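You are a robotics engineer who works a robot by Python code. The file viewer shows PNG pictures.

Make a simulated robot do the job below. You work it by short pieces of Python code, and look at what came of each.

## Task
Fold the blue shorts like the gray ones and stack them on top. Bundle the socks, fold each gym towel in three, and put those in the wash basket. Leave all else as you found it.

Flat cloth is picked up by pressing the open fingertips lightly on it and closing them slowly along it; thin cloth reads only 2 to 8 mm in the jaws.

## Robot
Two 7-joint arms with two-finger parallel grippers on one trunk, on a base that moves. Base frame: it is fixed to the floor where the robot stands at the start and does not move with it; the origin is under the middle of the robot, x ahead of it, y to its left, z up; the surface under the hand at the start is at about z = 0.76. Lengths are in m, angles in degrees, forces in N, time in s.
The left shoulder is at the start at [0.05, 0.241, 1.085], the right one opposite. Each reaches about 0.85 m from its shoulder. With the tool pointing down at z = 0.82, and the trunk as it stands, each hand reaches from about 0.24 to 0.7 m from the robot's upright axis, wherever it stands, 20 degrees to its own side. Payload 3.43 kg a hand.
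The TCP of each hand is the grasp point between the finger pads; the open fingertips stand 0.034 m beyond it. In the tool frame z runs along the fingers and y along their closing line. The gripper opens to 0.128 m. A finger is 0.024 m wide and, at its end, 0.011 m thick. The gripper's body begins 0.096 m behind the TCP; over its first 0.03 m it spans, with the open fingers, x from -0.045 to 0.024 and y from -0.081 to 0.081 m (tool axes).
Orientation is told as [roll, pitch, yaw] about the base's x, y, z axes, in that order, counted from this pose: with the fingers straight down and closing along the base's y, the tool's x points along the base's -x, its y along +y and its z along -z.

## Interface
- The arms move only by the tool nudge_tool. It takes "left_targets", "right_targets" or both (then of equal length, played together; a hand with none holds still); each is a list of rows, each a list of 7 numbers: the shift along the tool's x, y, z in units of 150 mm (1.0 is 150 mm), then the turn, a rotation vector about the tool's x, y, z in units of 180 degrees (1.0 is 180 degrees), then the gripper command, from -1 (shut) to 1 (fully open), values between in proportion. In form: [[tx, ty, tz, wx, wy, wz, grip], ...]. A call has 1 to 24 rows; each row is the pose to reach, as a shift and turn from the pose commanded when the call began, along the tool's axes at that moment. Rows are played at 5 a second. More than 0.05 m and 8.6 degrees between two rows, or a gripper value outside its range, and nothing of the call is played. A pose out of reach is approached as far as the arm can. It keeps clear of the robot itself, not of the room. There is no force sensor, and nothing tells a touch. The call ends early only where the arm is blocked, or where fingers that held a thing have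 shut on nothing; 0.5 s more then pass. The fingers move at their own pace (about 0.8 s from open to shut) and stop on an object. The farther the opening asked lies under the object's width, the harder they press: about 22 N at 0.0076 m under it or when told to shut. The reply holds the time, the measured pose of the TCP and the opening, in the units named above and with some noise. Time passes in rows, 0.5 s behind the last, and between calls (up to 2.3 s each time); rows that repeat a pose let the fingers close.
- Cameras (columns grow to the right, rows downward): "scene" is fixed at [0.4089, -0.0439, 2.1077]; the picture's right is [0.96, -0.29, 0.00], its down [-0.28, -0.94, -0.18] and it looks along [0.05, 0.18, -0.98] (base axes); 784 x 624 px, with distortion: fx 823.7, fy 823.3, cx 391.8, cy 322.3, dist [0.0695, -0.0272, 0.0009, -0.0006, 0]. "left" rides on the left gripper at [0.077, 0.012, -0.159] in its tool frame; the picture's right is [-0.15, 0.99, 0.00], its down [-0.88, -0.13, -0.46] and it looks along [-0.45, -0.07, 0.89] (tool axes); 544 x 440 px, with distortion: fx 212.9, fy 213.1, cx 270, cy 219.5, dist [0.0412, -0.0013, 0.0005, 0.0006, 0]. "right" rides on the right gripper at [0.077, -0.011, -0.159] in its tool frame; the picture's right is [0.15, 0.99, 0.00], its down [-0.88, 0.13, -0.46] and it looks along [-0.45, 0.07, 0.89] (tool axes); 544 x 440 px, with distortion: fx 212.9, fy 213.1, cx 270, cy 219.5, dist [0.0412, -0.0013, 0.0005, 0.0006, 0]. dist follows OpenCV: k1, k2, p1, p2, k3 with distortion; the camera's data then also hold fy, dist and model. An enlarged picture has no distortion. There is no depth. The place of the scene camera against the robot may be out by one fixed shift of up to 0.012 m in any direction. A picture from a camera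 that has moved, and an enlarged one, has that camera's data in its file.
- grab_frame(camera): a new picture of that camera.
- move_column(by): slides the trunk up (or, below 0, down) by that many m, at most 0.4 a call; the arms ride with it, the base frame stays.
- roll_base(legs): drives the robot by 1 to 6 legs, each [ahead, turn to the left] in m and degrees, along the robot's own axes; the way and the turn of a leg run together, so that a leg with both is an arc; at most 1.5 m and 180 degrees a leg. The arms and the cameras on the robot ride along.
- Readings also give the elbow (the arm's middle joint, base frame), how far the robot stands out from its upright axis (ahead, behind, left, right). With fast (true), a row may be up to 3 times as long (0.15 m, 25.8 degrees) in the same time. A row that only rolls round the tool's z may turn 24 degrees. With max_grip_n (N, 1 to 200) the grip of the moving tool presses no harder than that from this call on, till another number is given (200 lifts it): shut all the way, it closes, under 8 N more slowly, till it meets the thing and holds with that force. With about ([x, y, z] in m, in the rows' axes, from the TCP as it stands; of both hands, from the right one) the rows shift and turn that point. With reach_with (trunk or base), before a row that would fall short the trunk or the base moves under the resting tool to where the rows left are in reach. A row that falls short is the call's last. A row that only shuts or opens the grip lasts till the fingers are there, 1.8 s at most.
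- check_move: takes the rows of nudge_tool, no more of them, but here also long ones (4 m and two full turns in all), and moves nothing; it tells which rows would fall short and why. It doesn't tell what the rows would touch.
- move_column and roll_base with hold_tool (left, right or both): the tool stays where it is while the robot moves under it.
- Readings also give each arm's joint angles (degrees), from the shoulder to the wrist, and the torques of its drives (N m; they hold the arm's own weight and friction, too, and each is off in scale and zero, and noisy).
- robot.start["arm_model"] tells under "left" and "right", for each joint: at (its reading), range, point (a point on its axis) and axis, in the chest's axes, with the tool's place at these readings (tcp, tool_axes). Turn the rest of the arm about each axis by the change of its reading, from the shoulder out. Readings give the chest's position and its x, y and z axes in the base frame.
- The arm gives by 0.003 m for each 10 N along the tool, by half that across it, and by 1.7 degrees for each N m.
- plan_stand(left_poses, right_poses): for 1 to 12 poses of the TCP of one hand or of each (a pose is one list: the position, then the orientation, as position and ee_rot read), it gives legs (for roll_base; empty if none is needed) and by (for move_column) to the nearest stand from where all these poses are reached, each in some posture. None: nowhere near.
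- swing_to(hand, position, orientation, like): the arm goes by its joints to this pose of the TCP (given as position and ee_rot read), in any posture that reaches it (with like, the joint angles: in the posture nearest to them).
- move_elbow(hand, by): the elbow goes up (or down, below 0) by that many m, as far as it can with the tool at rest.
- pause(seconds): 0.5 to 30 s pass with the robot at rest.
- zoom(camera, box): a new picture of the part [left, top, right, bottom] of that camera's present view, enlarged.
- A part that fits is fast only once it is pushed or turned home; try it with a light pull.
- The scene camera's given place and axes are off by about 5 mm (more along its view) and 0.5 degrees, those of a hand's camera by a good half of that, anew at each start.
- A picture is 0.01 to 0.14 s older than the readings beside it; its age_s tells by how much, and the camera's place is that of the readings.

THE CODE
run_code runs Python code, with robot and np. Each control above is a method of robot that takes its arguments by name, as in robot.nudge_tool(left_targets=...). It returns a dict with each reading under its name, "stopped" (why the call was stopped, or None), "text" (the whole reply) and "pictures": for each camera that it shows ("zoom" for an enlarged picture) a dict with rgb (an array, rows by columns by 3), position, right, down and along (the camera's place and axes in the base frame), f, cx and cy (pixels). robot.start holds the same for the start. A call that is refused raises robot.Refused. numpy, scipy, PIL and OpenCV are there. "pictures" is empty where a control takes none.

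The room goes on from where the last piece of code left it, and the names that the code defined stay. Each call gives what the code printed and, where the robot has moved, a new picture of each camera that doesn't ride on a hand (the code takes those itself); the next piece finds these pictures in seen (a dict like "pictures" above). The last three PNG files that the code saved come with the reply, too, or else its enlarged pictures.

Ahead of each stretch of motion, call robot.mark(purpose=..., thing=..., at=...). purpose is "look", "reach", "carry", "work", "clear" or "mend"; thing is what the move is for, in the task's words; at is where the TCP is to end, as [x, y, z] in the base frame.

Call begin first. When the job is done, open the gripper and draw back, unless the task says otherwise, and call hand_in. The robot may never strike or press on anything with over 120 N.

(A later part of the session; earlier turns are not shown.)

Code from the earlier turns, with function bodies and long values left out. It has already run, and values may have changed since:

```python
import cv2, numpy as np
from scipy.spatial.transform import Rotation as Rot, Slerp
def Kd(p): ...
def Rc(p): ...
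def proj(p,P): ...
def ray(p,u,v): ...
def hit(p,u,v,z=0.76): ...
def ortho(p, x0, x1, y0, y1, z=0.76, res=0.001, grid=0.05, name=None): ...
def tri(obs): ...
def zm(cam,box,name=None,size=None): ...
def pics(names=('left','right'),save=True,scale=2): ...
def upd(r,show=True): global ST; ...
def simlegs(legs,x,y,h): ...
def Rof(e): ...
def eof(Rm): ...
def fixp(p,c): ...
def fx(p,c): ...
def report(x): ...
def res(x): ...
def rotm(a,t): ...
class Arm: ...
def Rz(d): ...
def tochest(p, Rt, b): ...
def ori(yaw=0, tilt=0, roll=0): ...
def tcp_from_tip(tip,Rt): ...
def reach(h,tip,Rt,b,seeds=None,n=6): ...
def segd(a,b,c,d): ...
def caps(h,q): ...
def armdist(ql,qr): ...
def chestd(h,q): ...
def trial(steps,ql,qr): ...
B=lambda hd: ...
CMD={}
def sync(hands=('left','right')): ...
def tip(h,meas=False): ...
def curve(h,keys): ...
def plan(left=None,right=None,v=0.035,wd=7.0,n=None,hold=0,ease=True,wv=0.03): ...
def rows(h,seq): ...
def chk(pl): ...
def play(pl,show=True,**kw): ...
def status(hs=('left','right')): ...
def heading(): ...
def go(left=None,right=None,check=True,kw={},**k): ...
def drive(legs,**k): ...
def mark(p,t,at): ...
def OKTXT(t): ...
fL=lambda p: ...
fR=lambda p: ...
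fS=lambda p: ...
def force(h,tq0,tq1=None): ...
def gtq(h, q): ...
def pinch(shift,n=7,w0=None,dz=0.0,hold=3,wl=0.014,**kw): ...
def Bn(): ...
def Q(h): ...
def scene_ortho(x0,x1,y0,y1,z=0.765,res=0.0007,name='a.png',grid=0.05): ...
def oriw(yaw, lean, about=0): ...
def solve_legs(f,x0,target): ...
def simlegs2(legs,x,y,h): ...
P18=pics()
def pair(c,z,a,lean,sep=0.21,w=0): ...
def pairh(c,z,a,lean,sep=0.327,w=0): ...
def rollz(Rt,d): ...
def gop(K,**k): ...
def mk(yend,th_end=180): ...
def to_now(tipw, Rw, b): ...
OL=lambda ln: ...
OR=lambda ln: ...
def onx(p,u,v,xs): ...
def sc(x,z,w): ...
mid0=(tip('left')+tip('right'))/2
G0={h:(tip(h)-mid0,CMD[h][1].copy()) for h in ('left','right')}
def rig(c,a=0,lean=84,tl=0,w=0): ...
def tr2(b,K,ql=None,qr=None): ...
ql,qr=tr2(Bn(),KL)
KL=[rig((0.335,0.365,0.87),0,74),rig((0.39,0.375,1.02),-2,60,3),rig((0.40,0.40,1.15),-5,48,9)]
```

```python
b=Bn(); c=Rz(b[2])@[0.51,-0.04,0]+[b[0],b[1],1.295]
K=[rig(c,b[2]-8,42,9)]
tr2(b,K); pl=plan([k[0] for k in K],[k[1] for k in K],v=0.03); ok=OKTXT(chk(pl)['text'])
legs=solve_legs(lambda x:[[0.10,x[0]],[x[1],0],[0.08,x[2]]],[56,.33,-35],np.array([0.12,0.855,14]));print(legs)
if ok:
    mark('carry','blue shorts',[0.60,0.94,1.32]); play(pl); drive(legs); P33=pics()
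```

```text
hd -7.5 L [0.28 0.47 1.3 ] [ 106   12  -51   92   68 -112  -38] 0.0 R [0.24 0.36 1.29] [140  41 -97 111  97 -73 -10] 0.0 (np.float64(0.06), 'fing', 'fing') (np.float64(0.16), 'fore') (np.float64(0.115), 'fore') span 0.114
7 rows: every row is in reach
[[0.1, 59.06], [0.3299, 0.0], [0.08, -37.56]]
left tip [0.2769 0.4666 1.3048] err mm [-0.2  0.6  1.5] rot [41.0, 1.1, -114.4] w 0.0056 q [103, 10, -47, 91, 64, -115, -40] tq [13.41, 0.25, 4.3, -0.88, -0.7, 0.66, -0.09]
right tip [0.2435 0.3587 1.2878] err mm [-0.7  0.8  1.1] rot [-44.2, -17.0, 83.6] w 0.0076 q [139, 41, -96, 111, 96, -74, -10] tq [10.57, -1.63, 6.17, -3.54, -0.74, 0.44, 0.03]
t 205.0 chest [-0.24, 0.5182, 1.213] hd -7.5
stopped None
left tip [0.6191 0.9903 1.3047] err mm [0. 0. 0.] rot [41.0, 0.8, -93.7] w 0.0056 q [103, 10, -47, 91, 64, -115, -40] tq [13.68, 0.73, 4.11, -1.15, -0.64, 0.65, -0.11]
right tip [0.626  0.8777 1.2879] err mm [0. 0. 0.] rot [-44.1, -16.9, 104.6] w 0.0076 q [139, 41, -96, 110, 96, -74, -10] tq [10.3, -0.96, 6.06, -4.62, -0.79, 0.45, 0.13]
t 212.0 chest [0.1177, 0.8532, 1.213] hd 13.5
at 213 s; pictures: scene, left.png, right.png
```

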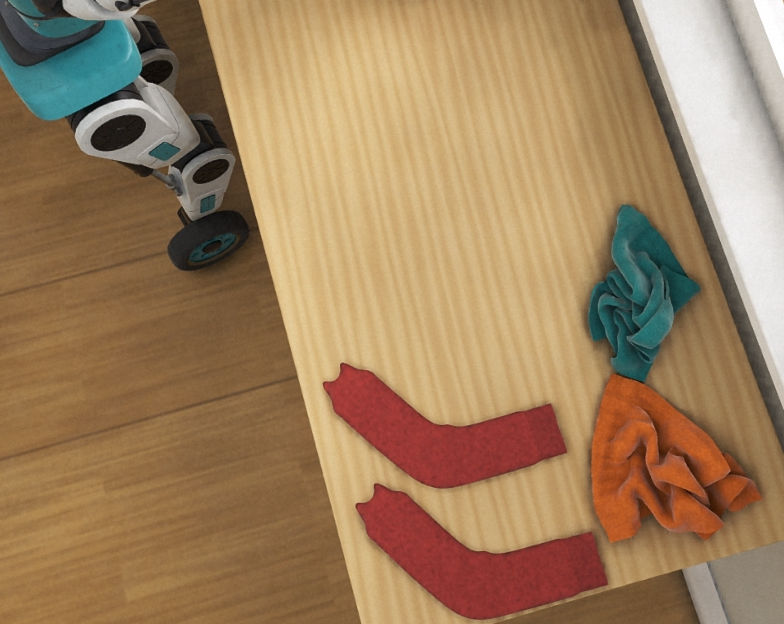

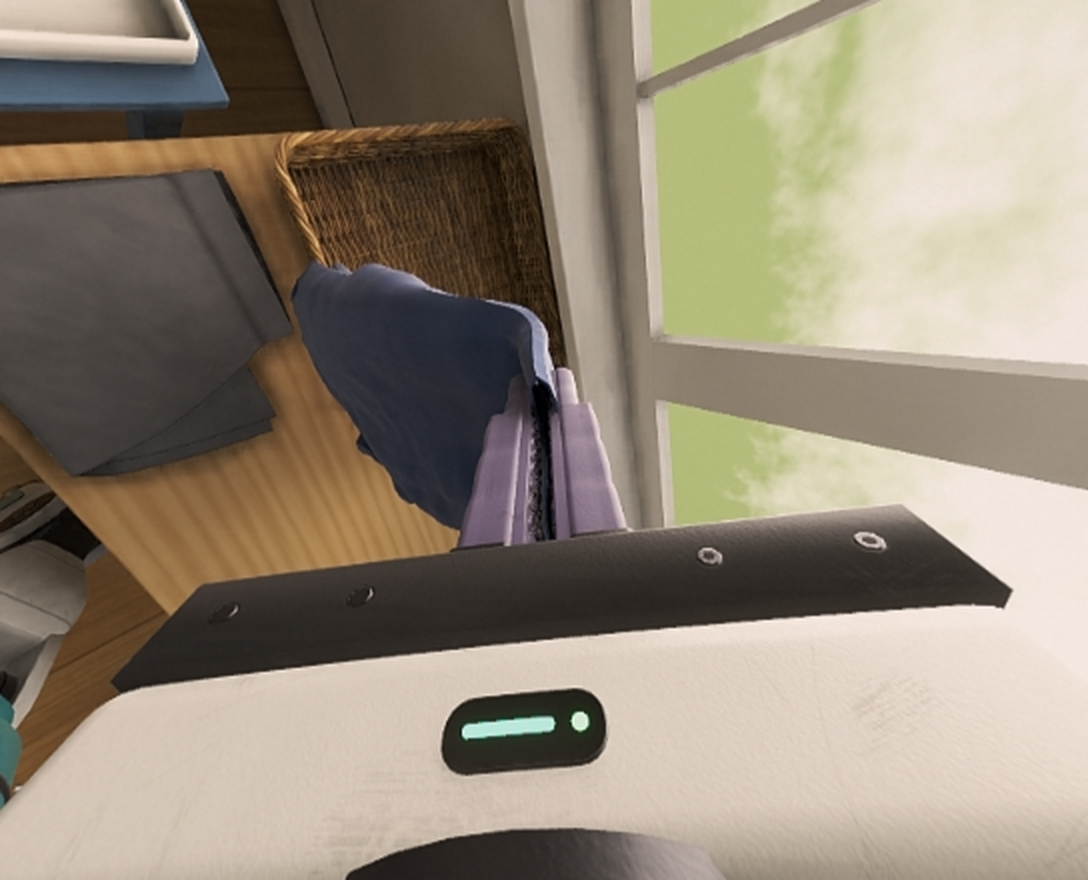

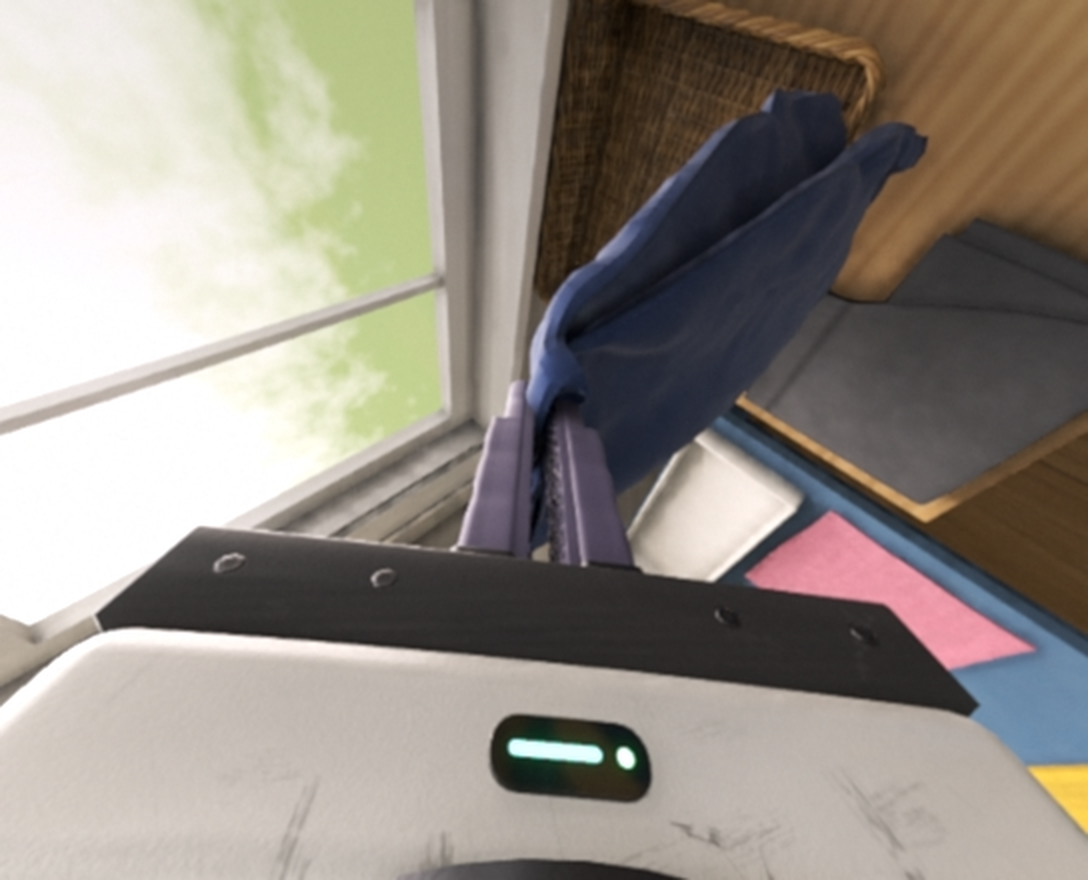

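```python
def onsph(p,u,v,c,rad):
    r=ray(p,u,v); o=p['position']-c; b=o@r; t=-b+np.sqrt(b*b-(o@o-rad*rad)); return p['position']+t*r
Lp,Rp=fL(P33['left']),fR(P33['right'])
print('tips',tip('left'),tip('right'))
for nm,uv in [('IH a',(146.5,147)),('IH b',(155,131))]: print(nm,onsph(Lp,*uv,tip('left'),0.421).round(3))
print('crotch',onsph(Lp,186,131,tip('left'),0.24).round(3))
for nm,uv,d in [('OHU',(462,72),0.445),('OHL',(389,46),0.425),('OHL2',(418,50),0.425)]: print(nm,onsph(Rp,*uv,tip('right'),d).round(3))
print('OHU tri',tri([(Rp,462,72),(Lp,178,222)]))
ZG=fL(zm('left',(0,60,280,260),'a.png',2))
ortho(Lp,0.3,1.05,0.7,1.3,z=0.79,res=0.0008,name='b.png');
```

```text
tips [0.61908263 0.99031807 1.30474238] [0.62600785 0.8777329  1.28793816]
IH a [0.619 1.033 0.886]
IH b [0.649 1.059 0.891]
crotch [0.648 1.053 1.075]
OHU [0.605 0.818 0.847]
OHL [0.731 0.806 0.882]
OHL2 [0.683 0.802 0.874]
OHU tri (array([0.61115365, 0.82026088, 0.83819544]), [array([-3.4, -0.4]), array([-1.7,  0.8])])
at 215 s; pictures: a.png, b.png
```

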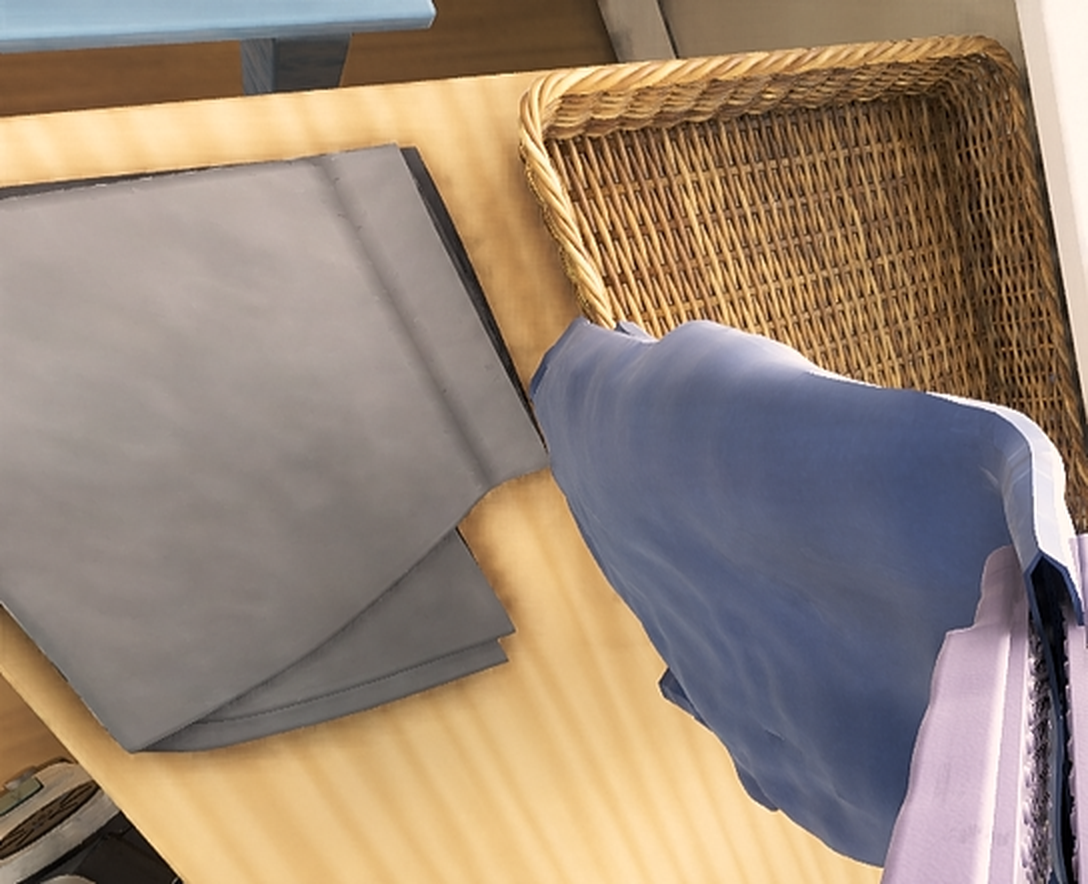

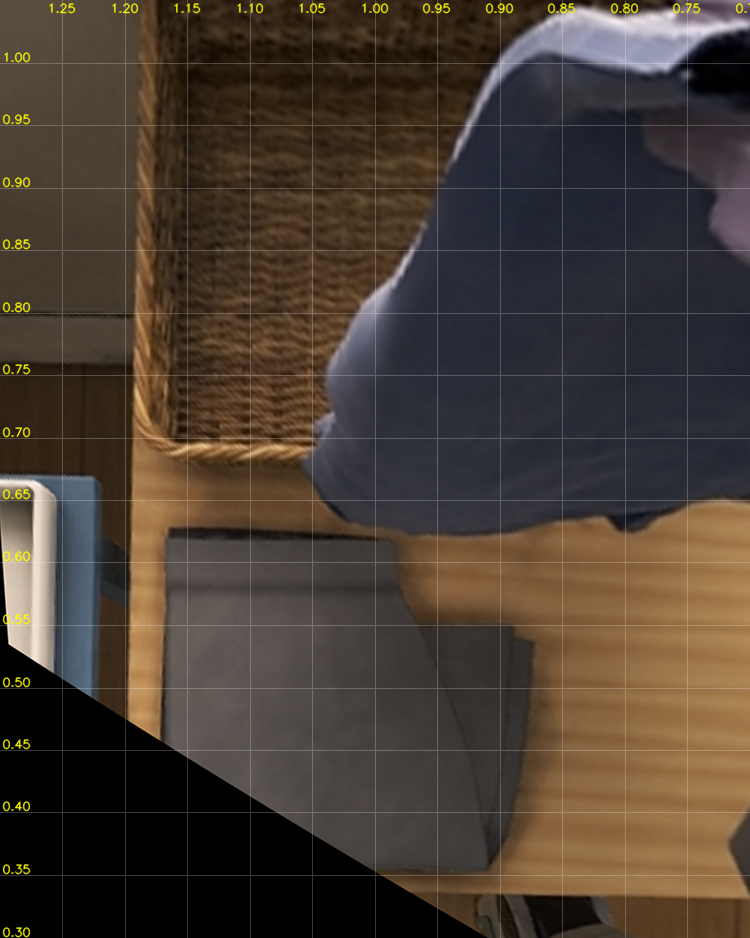

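```python
K=[rig((0.59,1.005,1.275),-5,40,8),rig((0.562,1.026,1.235),-7,36,7),rig((0.46,1.053,1.14),-4,22,4),rig((0.348,1.076,1.035),-1,3,0)]
tr2(Bn(),K); pl=plan([k[0] for k in K],[k[1] for k in K],v=0.022); ok=OKTXT(chk(pl)['text'])
if ok:
    mark('carry','blue shorts',[0.348,1.076,1.069]); play(pl); P34=pics()
```

```text
hd 13.5 L [0.6  1.06 1.28] [  96   25  -40  100   74 -112  -52] 0.0 R [0.58 0.95 1.27] [142  22 -97 106  97 -79  12] 0.0 (np.float64(0.06), 'fing', 'fing') (np.float64(0.175), 'fore') (np.float64(0.078), 'fore') span 0.114
hd 13.5 L [0.57 1.08 1.24] [  91   31  -39  106   80 -112  -51] 0.0 R [0.55 0.97 1.23] [141  16 -97 108  99 -79  20] 0.0 (np.float64(0.06), 'fing', 'fing') (np.float64(0.176), 'fore') (np.float64(0.074), 'fore') span 0.114
hd 13.5 L [0.47 1.11 1.14] [  81   46  -39  124   96 -112  -37] 0.0 R [0.45 1.   1.14] [135  10 -94 114 106 -73  29] 0.0 (np.float64(0.06), 'fing', 'fing') (np.float64(0.129), 'bar') (np.float64(0.061), 'fore') span 0.114
hd 13.5 L [0.35 1.13 1.03] [  63   67  -39  137  107 -104  -35] 0.0 R [0.35 1.02 1.04] [124   0 -96 115 110 -64  35] 0.0 (np.float64(0.06), 'fing', 'fing') (np.float64(0.094), 'bar') (np.float64(0.015), 'bar') span 0.114
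22 rows: every row is in reach
left tip [0.3491 1.1334 1.0338] err mm [-0.6  0.3  0.3] rot [3.3, -11.6, -93.0] w 0.0056 q [77, 71, -54, 138, 109, -97, -37] tq [7.6, 1.25, 3.84, -1.32, 0.08, 0.24, 0.05]
right tip [0.3455 1.0184 1.0361] err mm [-0.7 -0.5 -0.3] rot [-3.1, -11.9, 90.8] w 0.0073 q [123, 0, -95, 115, 109, -65, 36] tq [9.65, 4.38, 6.03, -2.27, -0.1, -0.02, 0.09]
t 220.2 chest [0.1174, 0.8533, 1.2129] hd 13.5
at 221 s; pictures: scene, left.png, right.png
```

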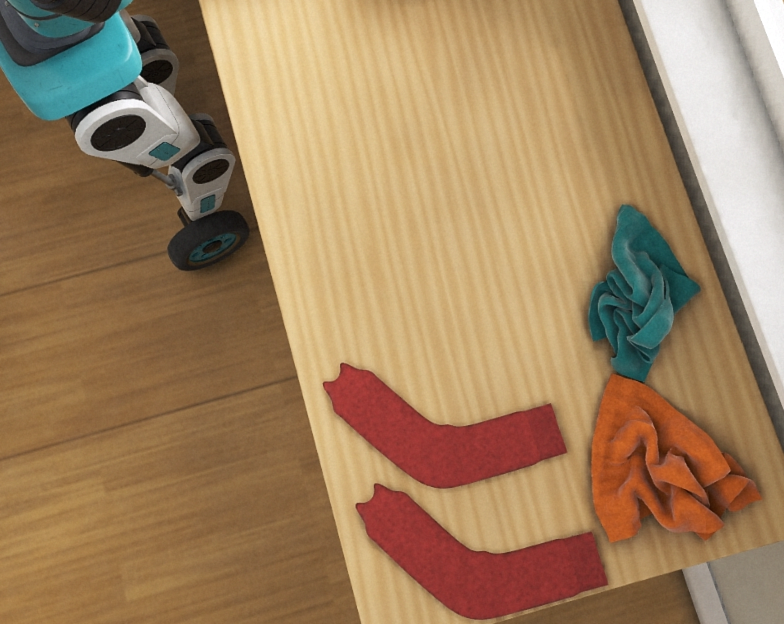

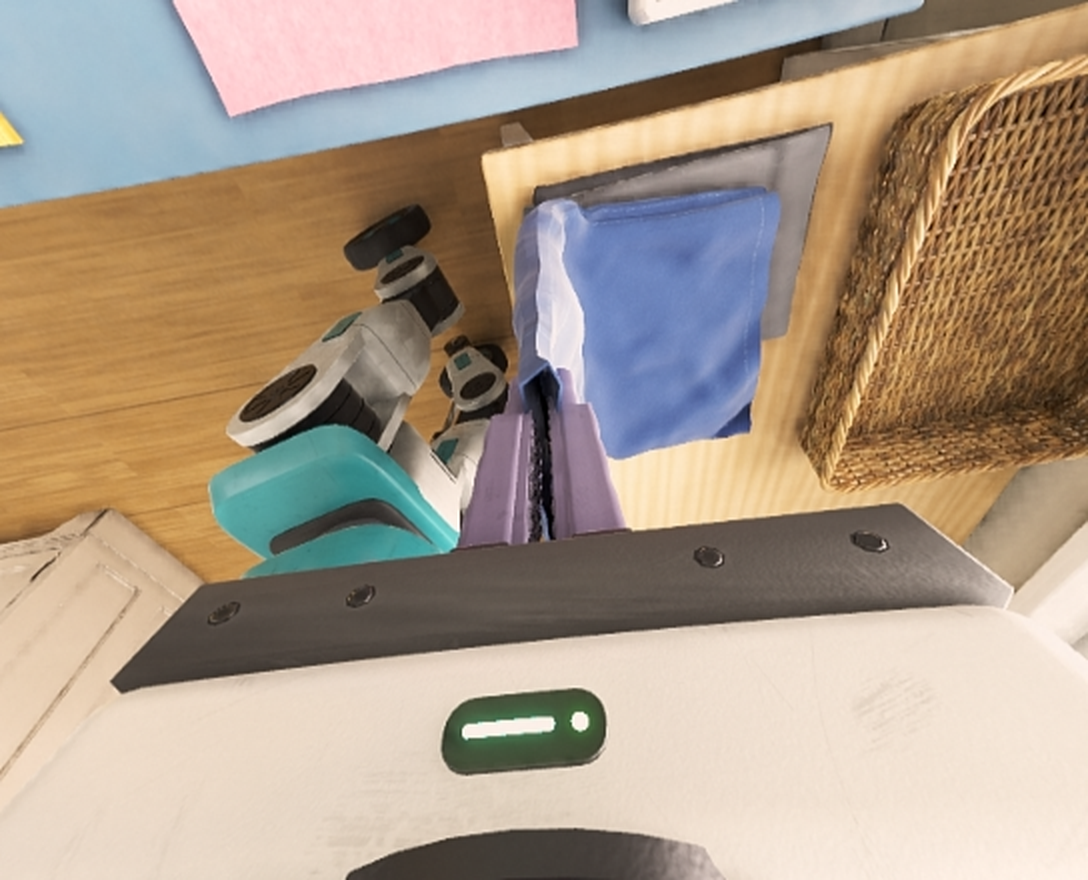

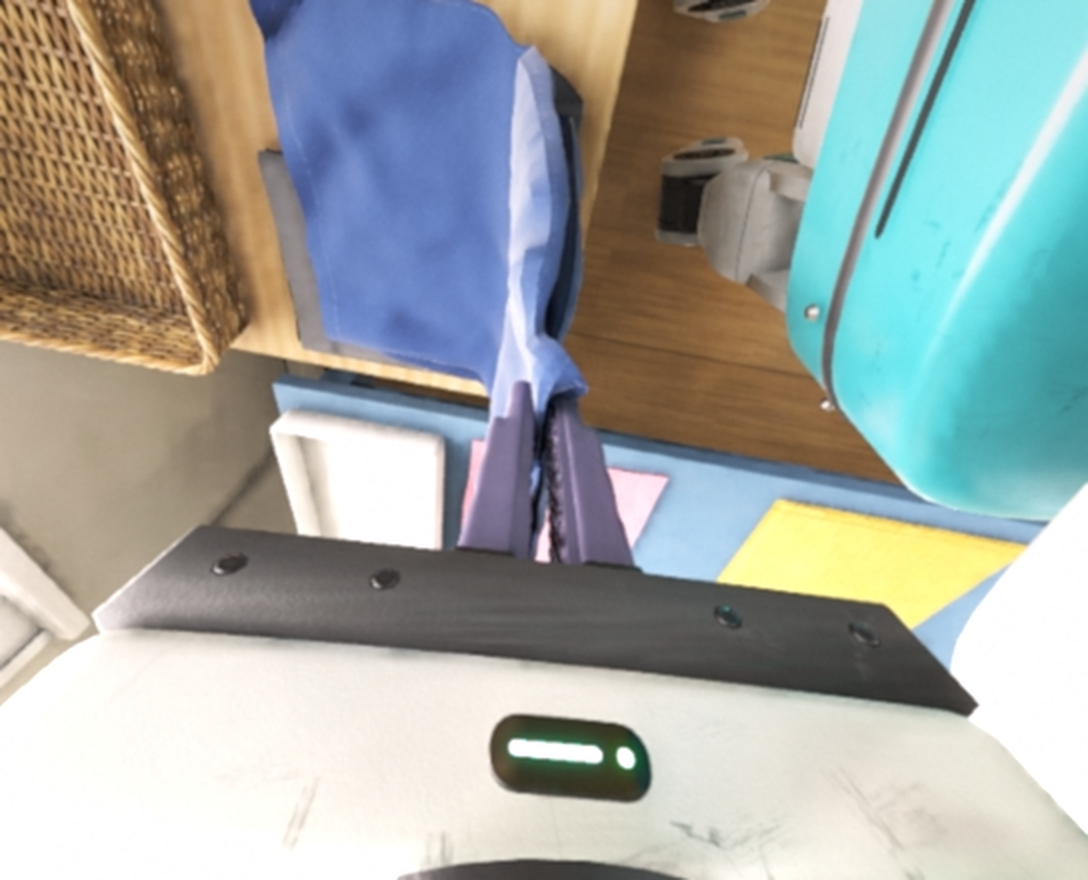

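```python
ortho(fL(P34['left']),0.28,0.72,0.75,1.25,z=0.795,res=0.0005,name='a.png')
ortho(fR(P34['right']),0.28,0.72,0.75,1.25,z=0.795,res=0.0005,name='b.png');
```

```text
at 221 s; pictures: a.png, b.png
```

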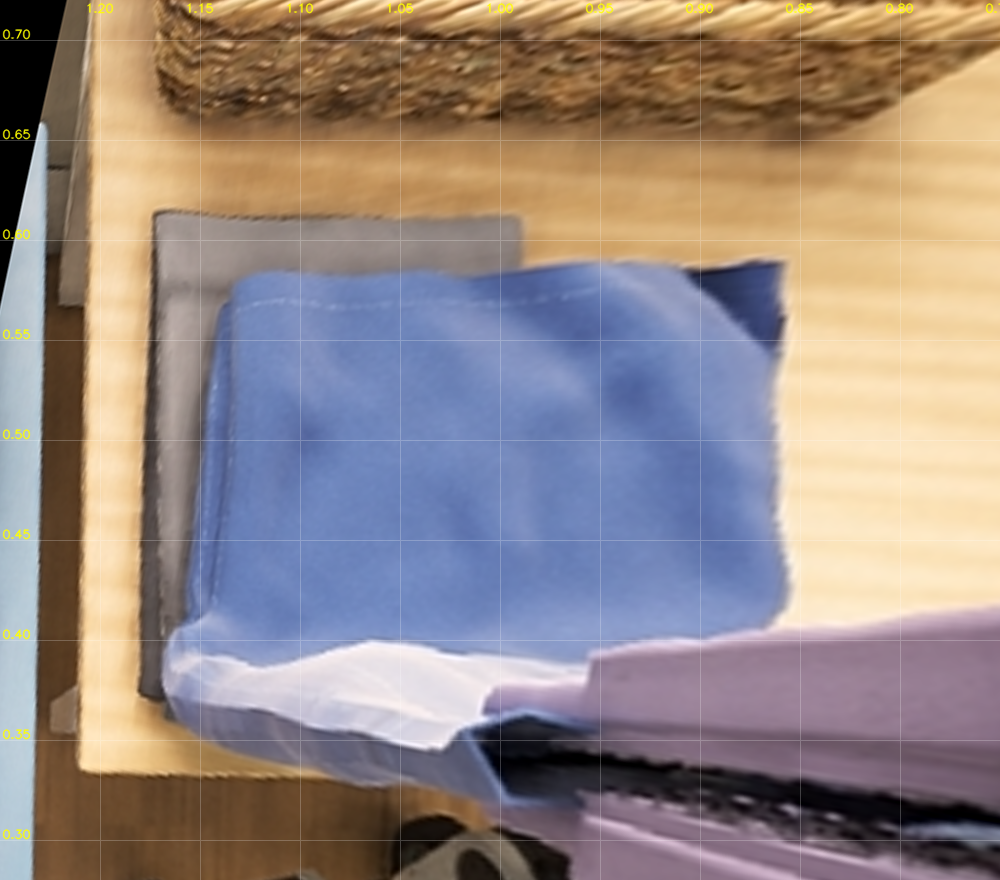

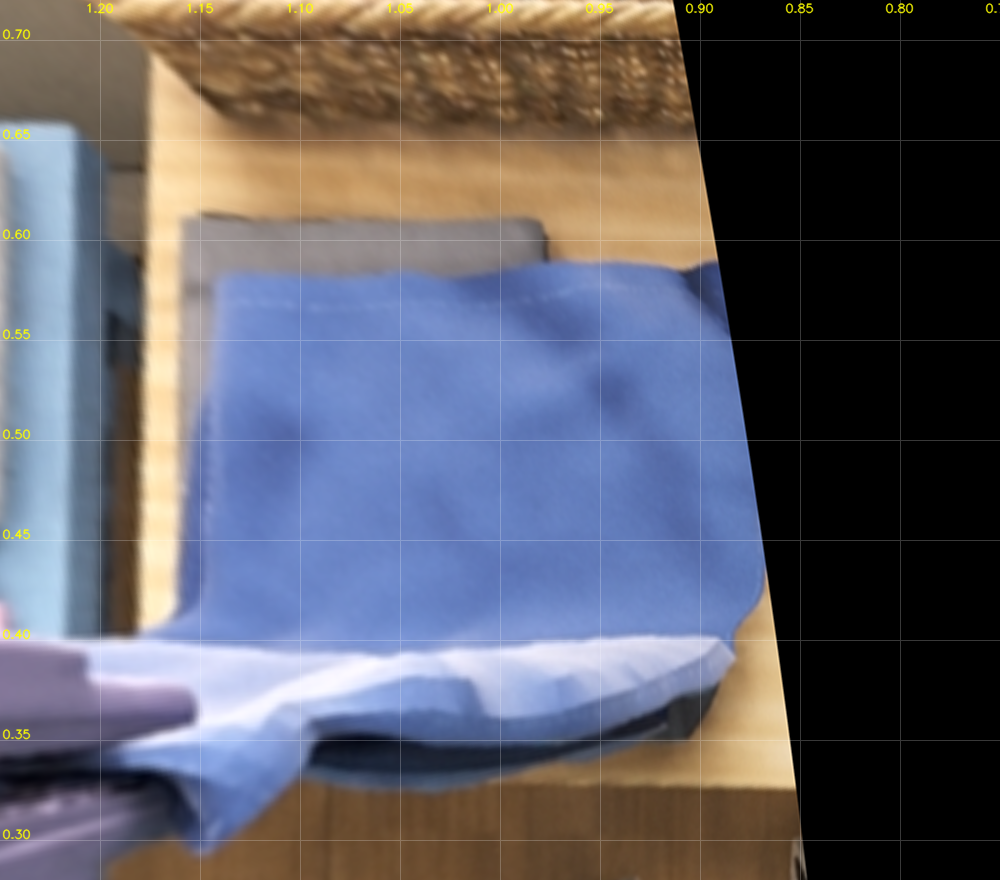

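```python
for ln in (-24,-20,-15):
    K=[rig((0.41,1.077,1.015),0,-6),rig((0.49,1.078,0.965),0,ln*.6),rig((0.55,1.078,0.89),0,ln*.9),rig((0.576,1.078,0.832),0,ln)]
    pl=plan([k[0] for k in K],[k[1] for k in K],v=0.022); ok=OKTXT(chk(pl)['text'])
    if ok: break
print(ln)
if ok:
    mark('work','blue shorts',[0.588,1.078,0.864]); play(pl); P35=pics()
    ortho(fL(P35['left']),0.28,0.72,0.75,1.25,z=0.81,res=0.0005,name='a.png')
```

```text
17 rows: every row is in reach
-24
left tip [0.5749 1.1344 0.8306] err mm [-1.1 -0.7  0.2] rot [-24.1, -11.4, -86.3] w 0.0056 q [73, 12, -80, 32, 91, -101, -81] tq [17.39, 0.48, 2.4, 1.2, 0.28, -0.36, 0.08]
right tip [0.5747 1.02   0.8331] err mm [-1.3 -0.9 -0.4] rot [24.2, -11.7, 86.5] w 0.0073 q [79, -2, -101, 41, 118, -78, -38] tq [17.09, -0.4, 4.84, 0.8, 0.42, -0.16, 0.2]
t 225.2 chest [0.1174, 0.8533, 1.2164] hd 13.5
at 225 s; pictures: scene, left.png, right.png, a.png
```

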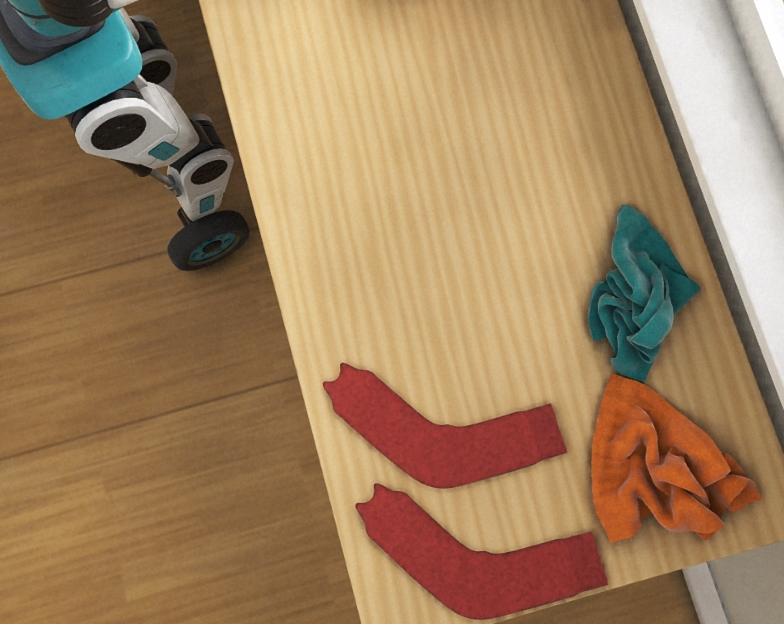

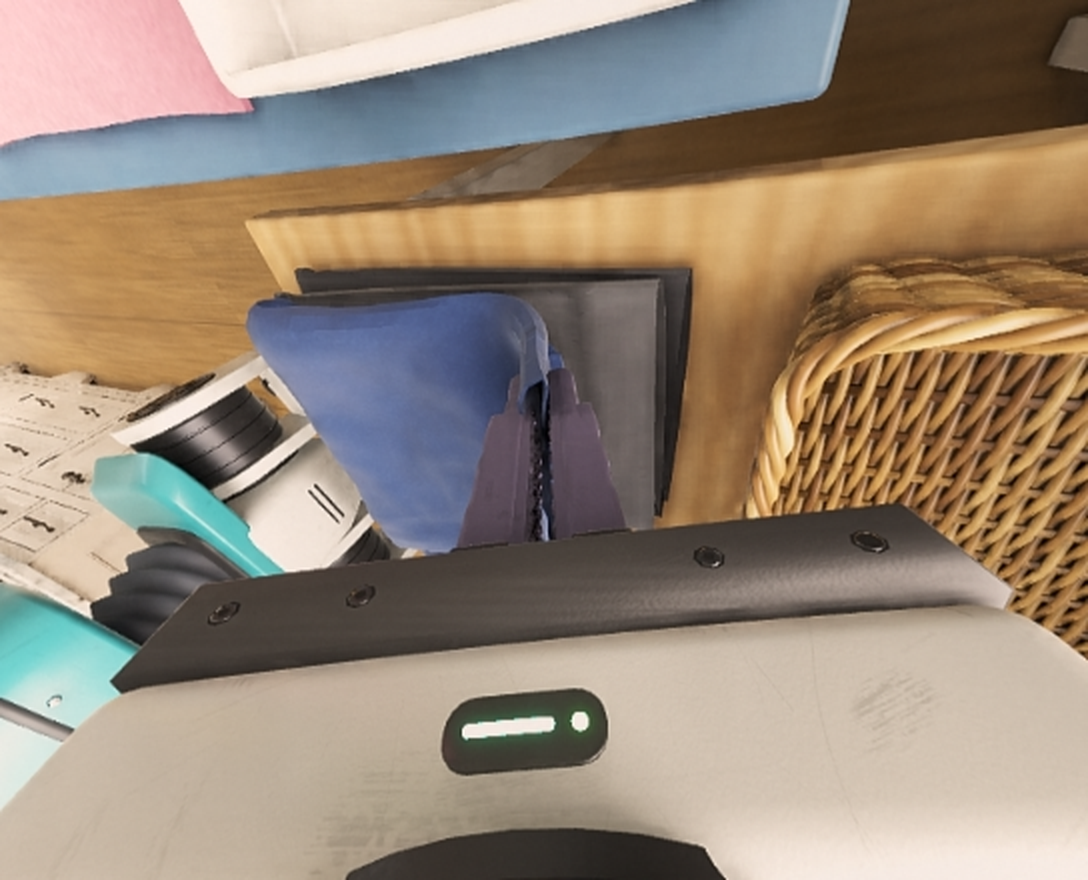

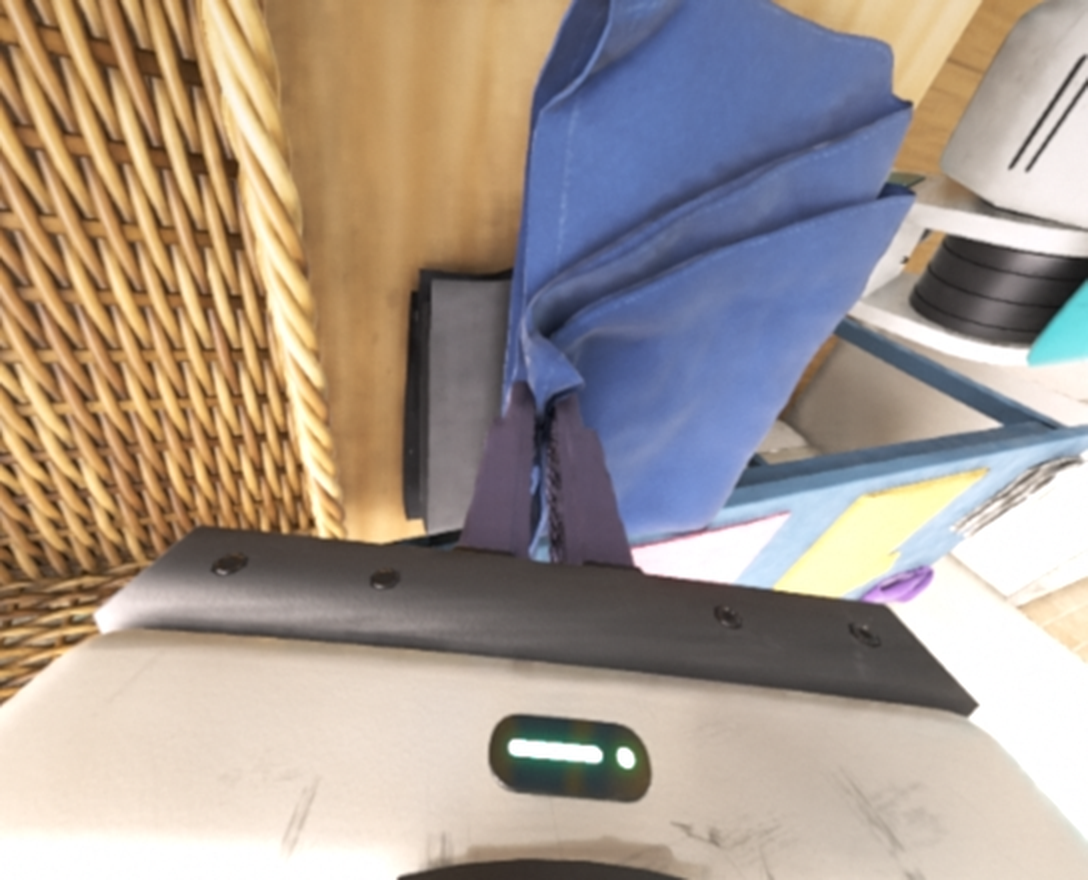

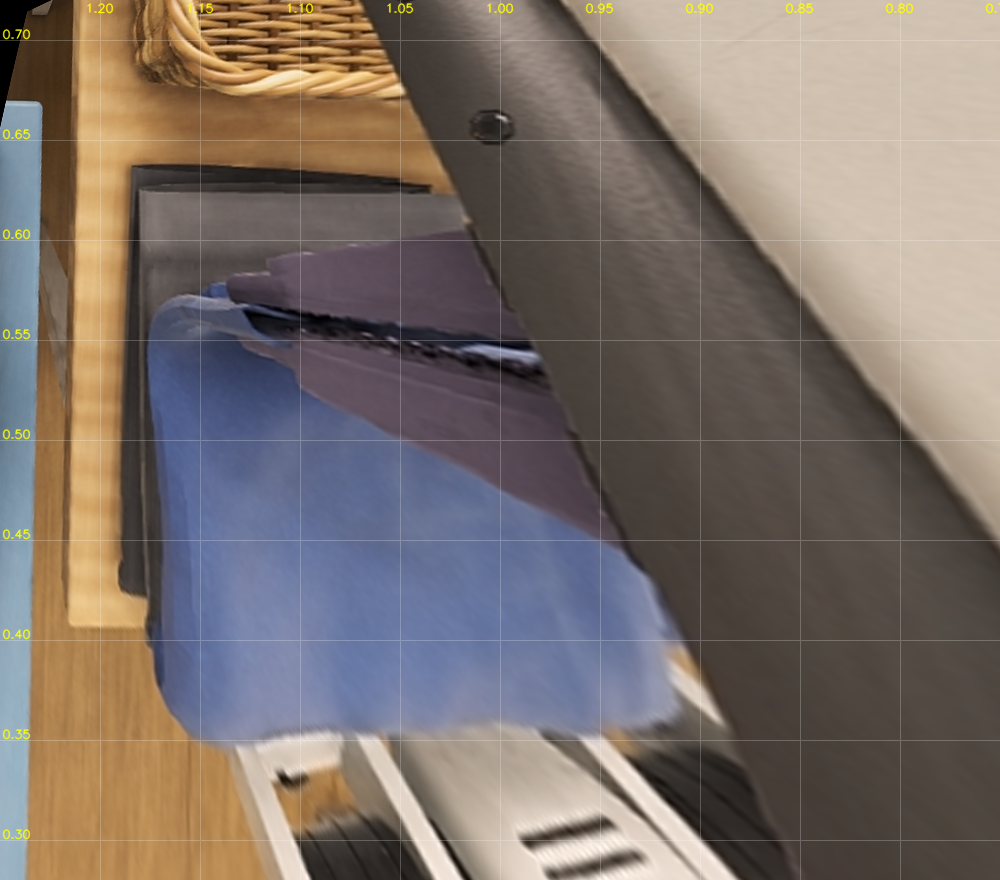

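```python
mark('clear','blue shorts',[0.56,1.05,1.02])
gop([rig((0.578,1.078,0.828),0,-22,0,0.026),rig((0.613,1.078,0.824),0,-9,0,0.03),rig((0.615,1.078,0.88),0,0,0,0.045),rig((0.55,1.05,0.99),0,5,0,0.06)],v=0.02,wv=0.015,kw=dict(max_grip_n=200))
P36=pics()
ortho(fR(P36['right']),0.28,0.72,0.75,1.25,z=0.81,res=0.0005,name='a.png');
```

```text
left tip [0.55   1.1066 0.9892] err mm [-0.8 -0.5  0.6] rot [5.3, -11.6, -92.1] w 0.0595 q [82, 42, -72, 100, 92, -92, -48] tq [13.86, -0.11, 5.24, -0.07, 0.2, 0.3, -0.07]
right tip [0.5488 0.9918 0.9913] err mm [-0.4 -1.1 -0. ] rot [-5.4, -11.6, 92.2] w 0.0606 q [111, 14, -107, 97, 104, -65, 2] tq [13.73, 0.77, 6.29, -2.03, 0.09, 0.13, -0.02]
t 228.8 chest [0.1174, 0.8533, 1.2126] hd 13.5
at 229 s; pictures: scene, left.png, right.png, a.png
```

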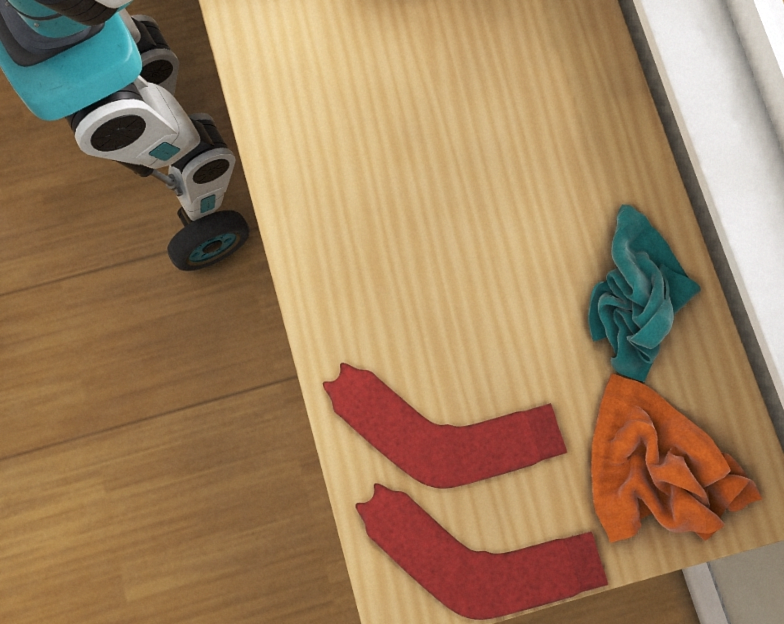

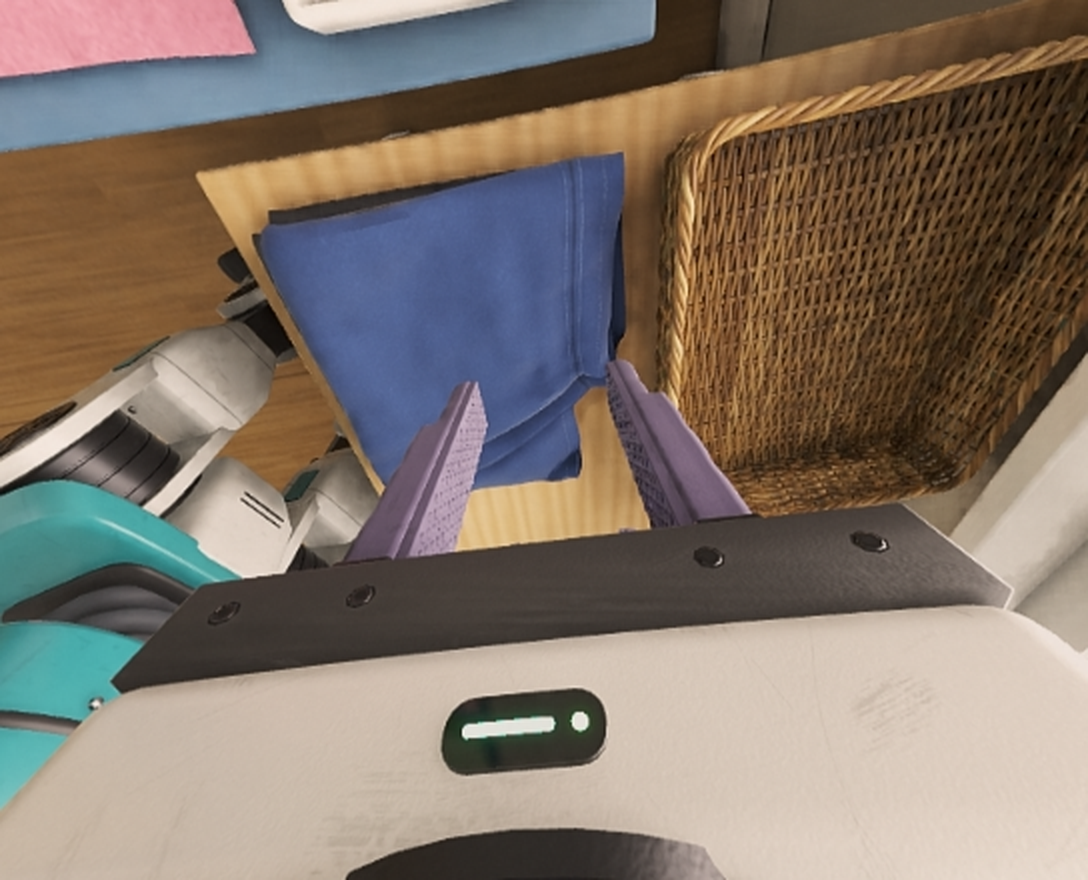

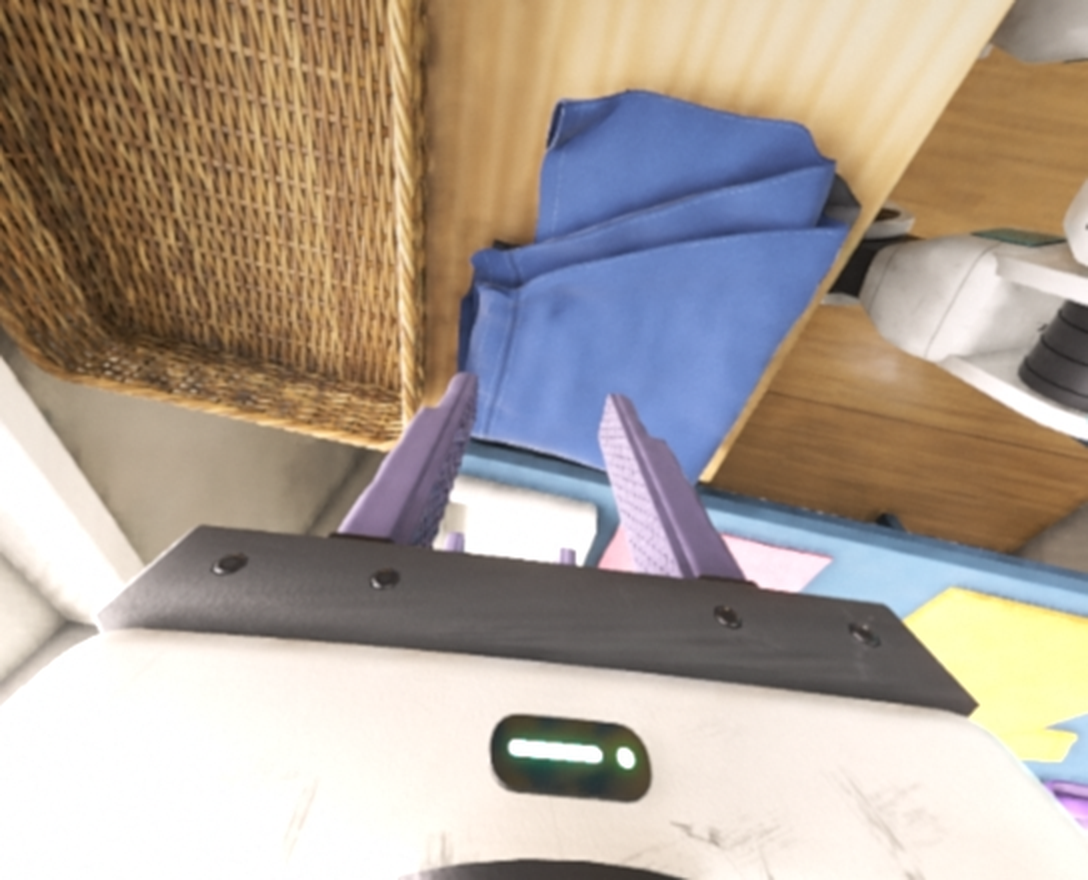

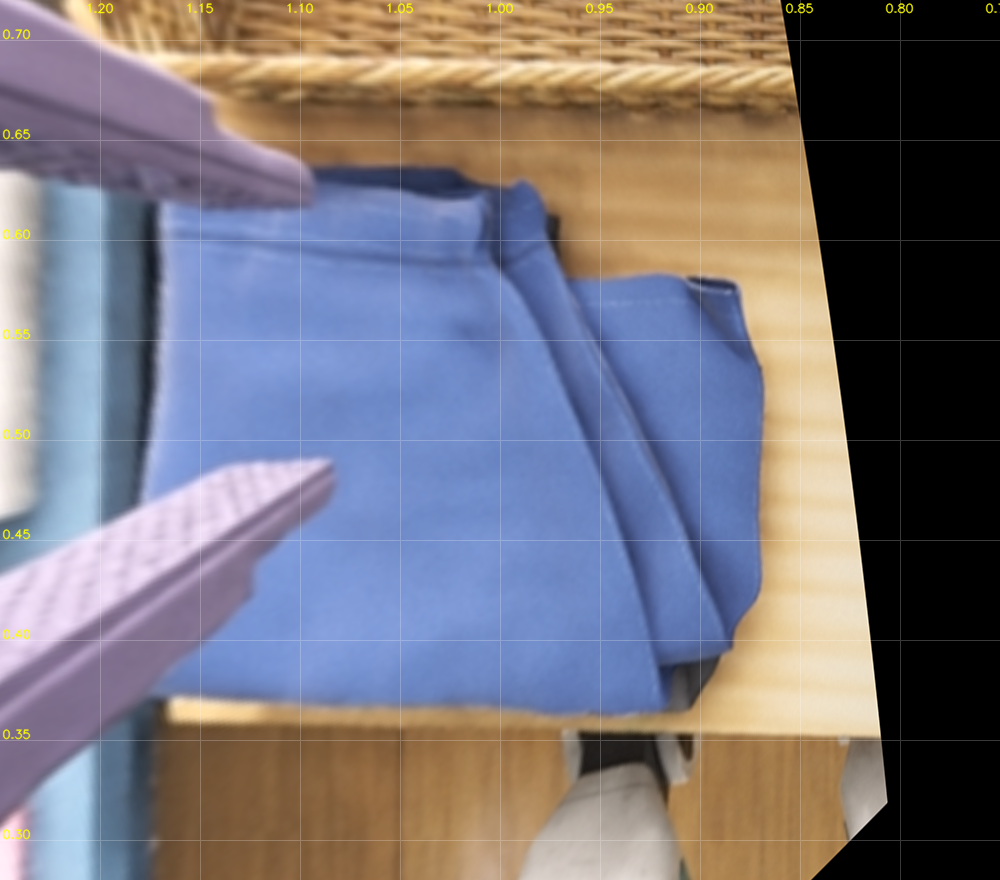

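```python
ortho(fL(P36['left']),0.3,1.05,0.7,1.28,z=0.81,res=0.0007,name='a.png')
ortho(fL(P36['left']),0.62,1.05,0.7,1.25,z=0.768,res=0.0007,name='b.png')
ortho(fL(P18['left']),0.62,1.05,0.7,1.25,z=0.836,res=0.0007,name='c.png');
```

```text
at 229 s; pictures: a.png, b.png, c.png
```

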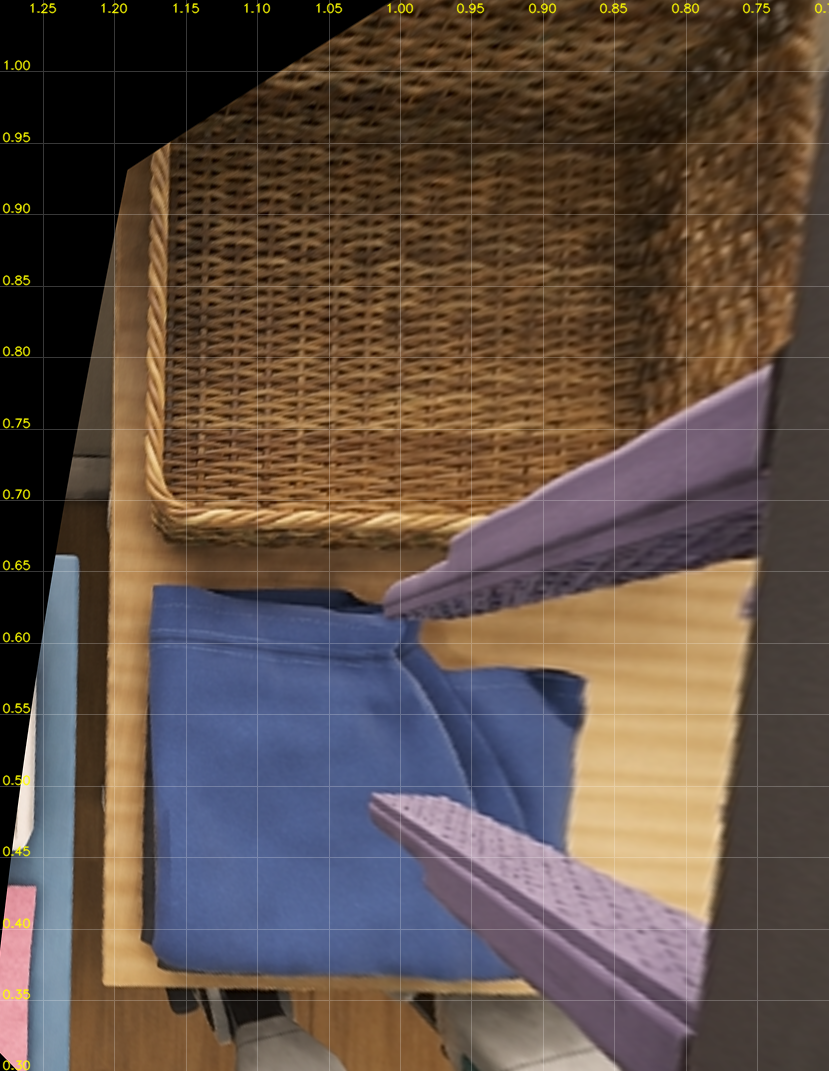

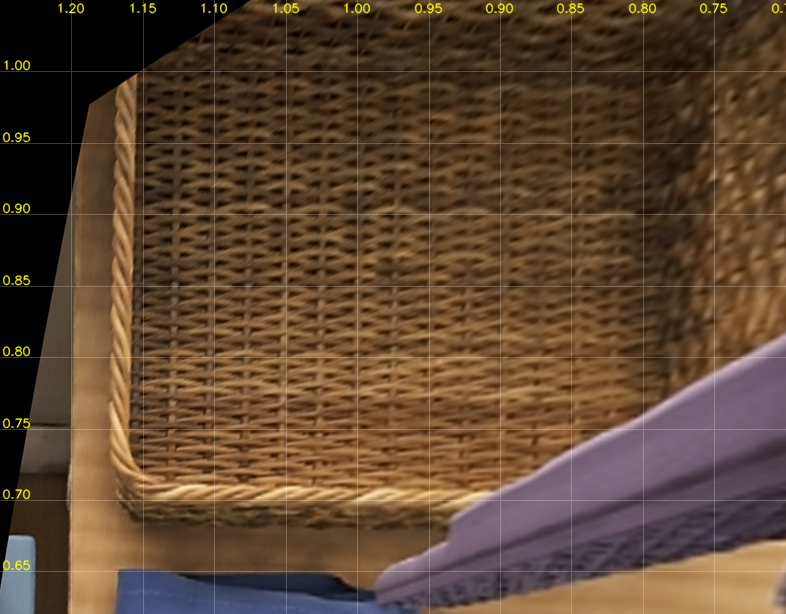

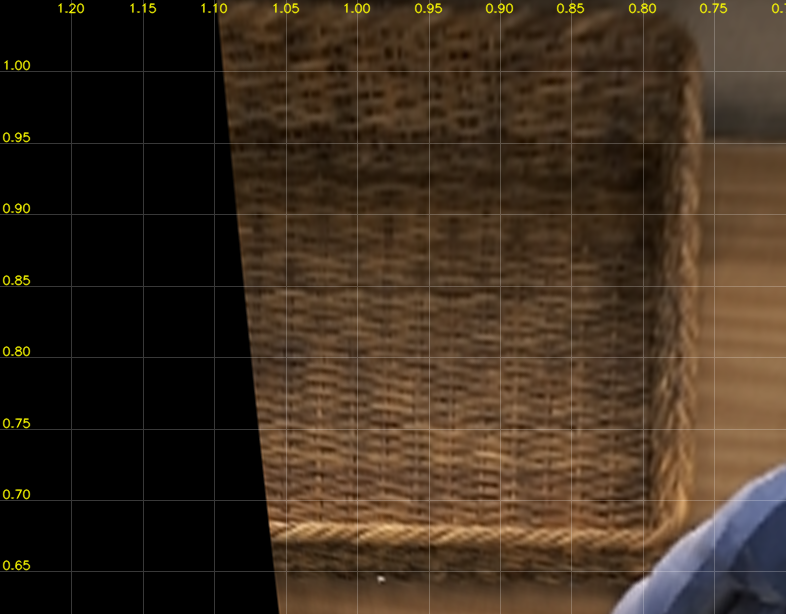

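```python
ZT=scene_ortho(0.76,1.02,-0.05,0.31,z=0.775,res=0.0003,name='a.png',grid=0.02)
ZO=scene_ortho(0.68,1.0,-0.31,0.05,z=0.775,res=0.0003,name='b.png',grid=0.02)
scene_ortho(0.3,0.72,-0.32,0.2,z=0.762,res=0.0005,name='c.png');
```

```text
at 229 s; pictures: a.png, b.png, c.png
```

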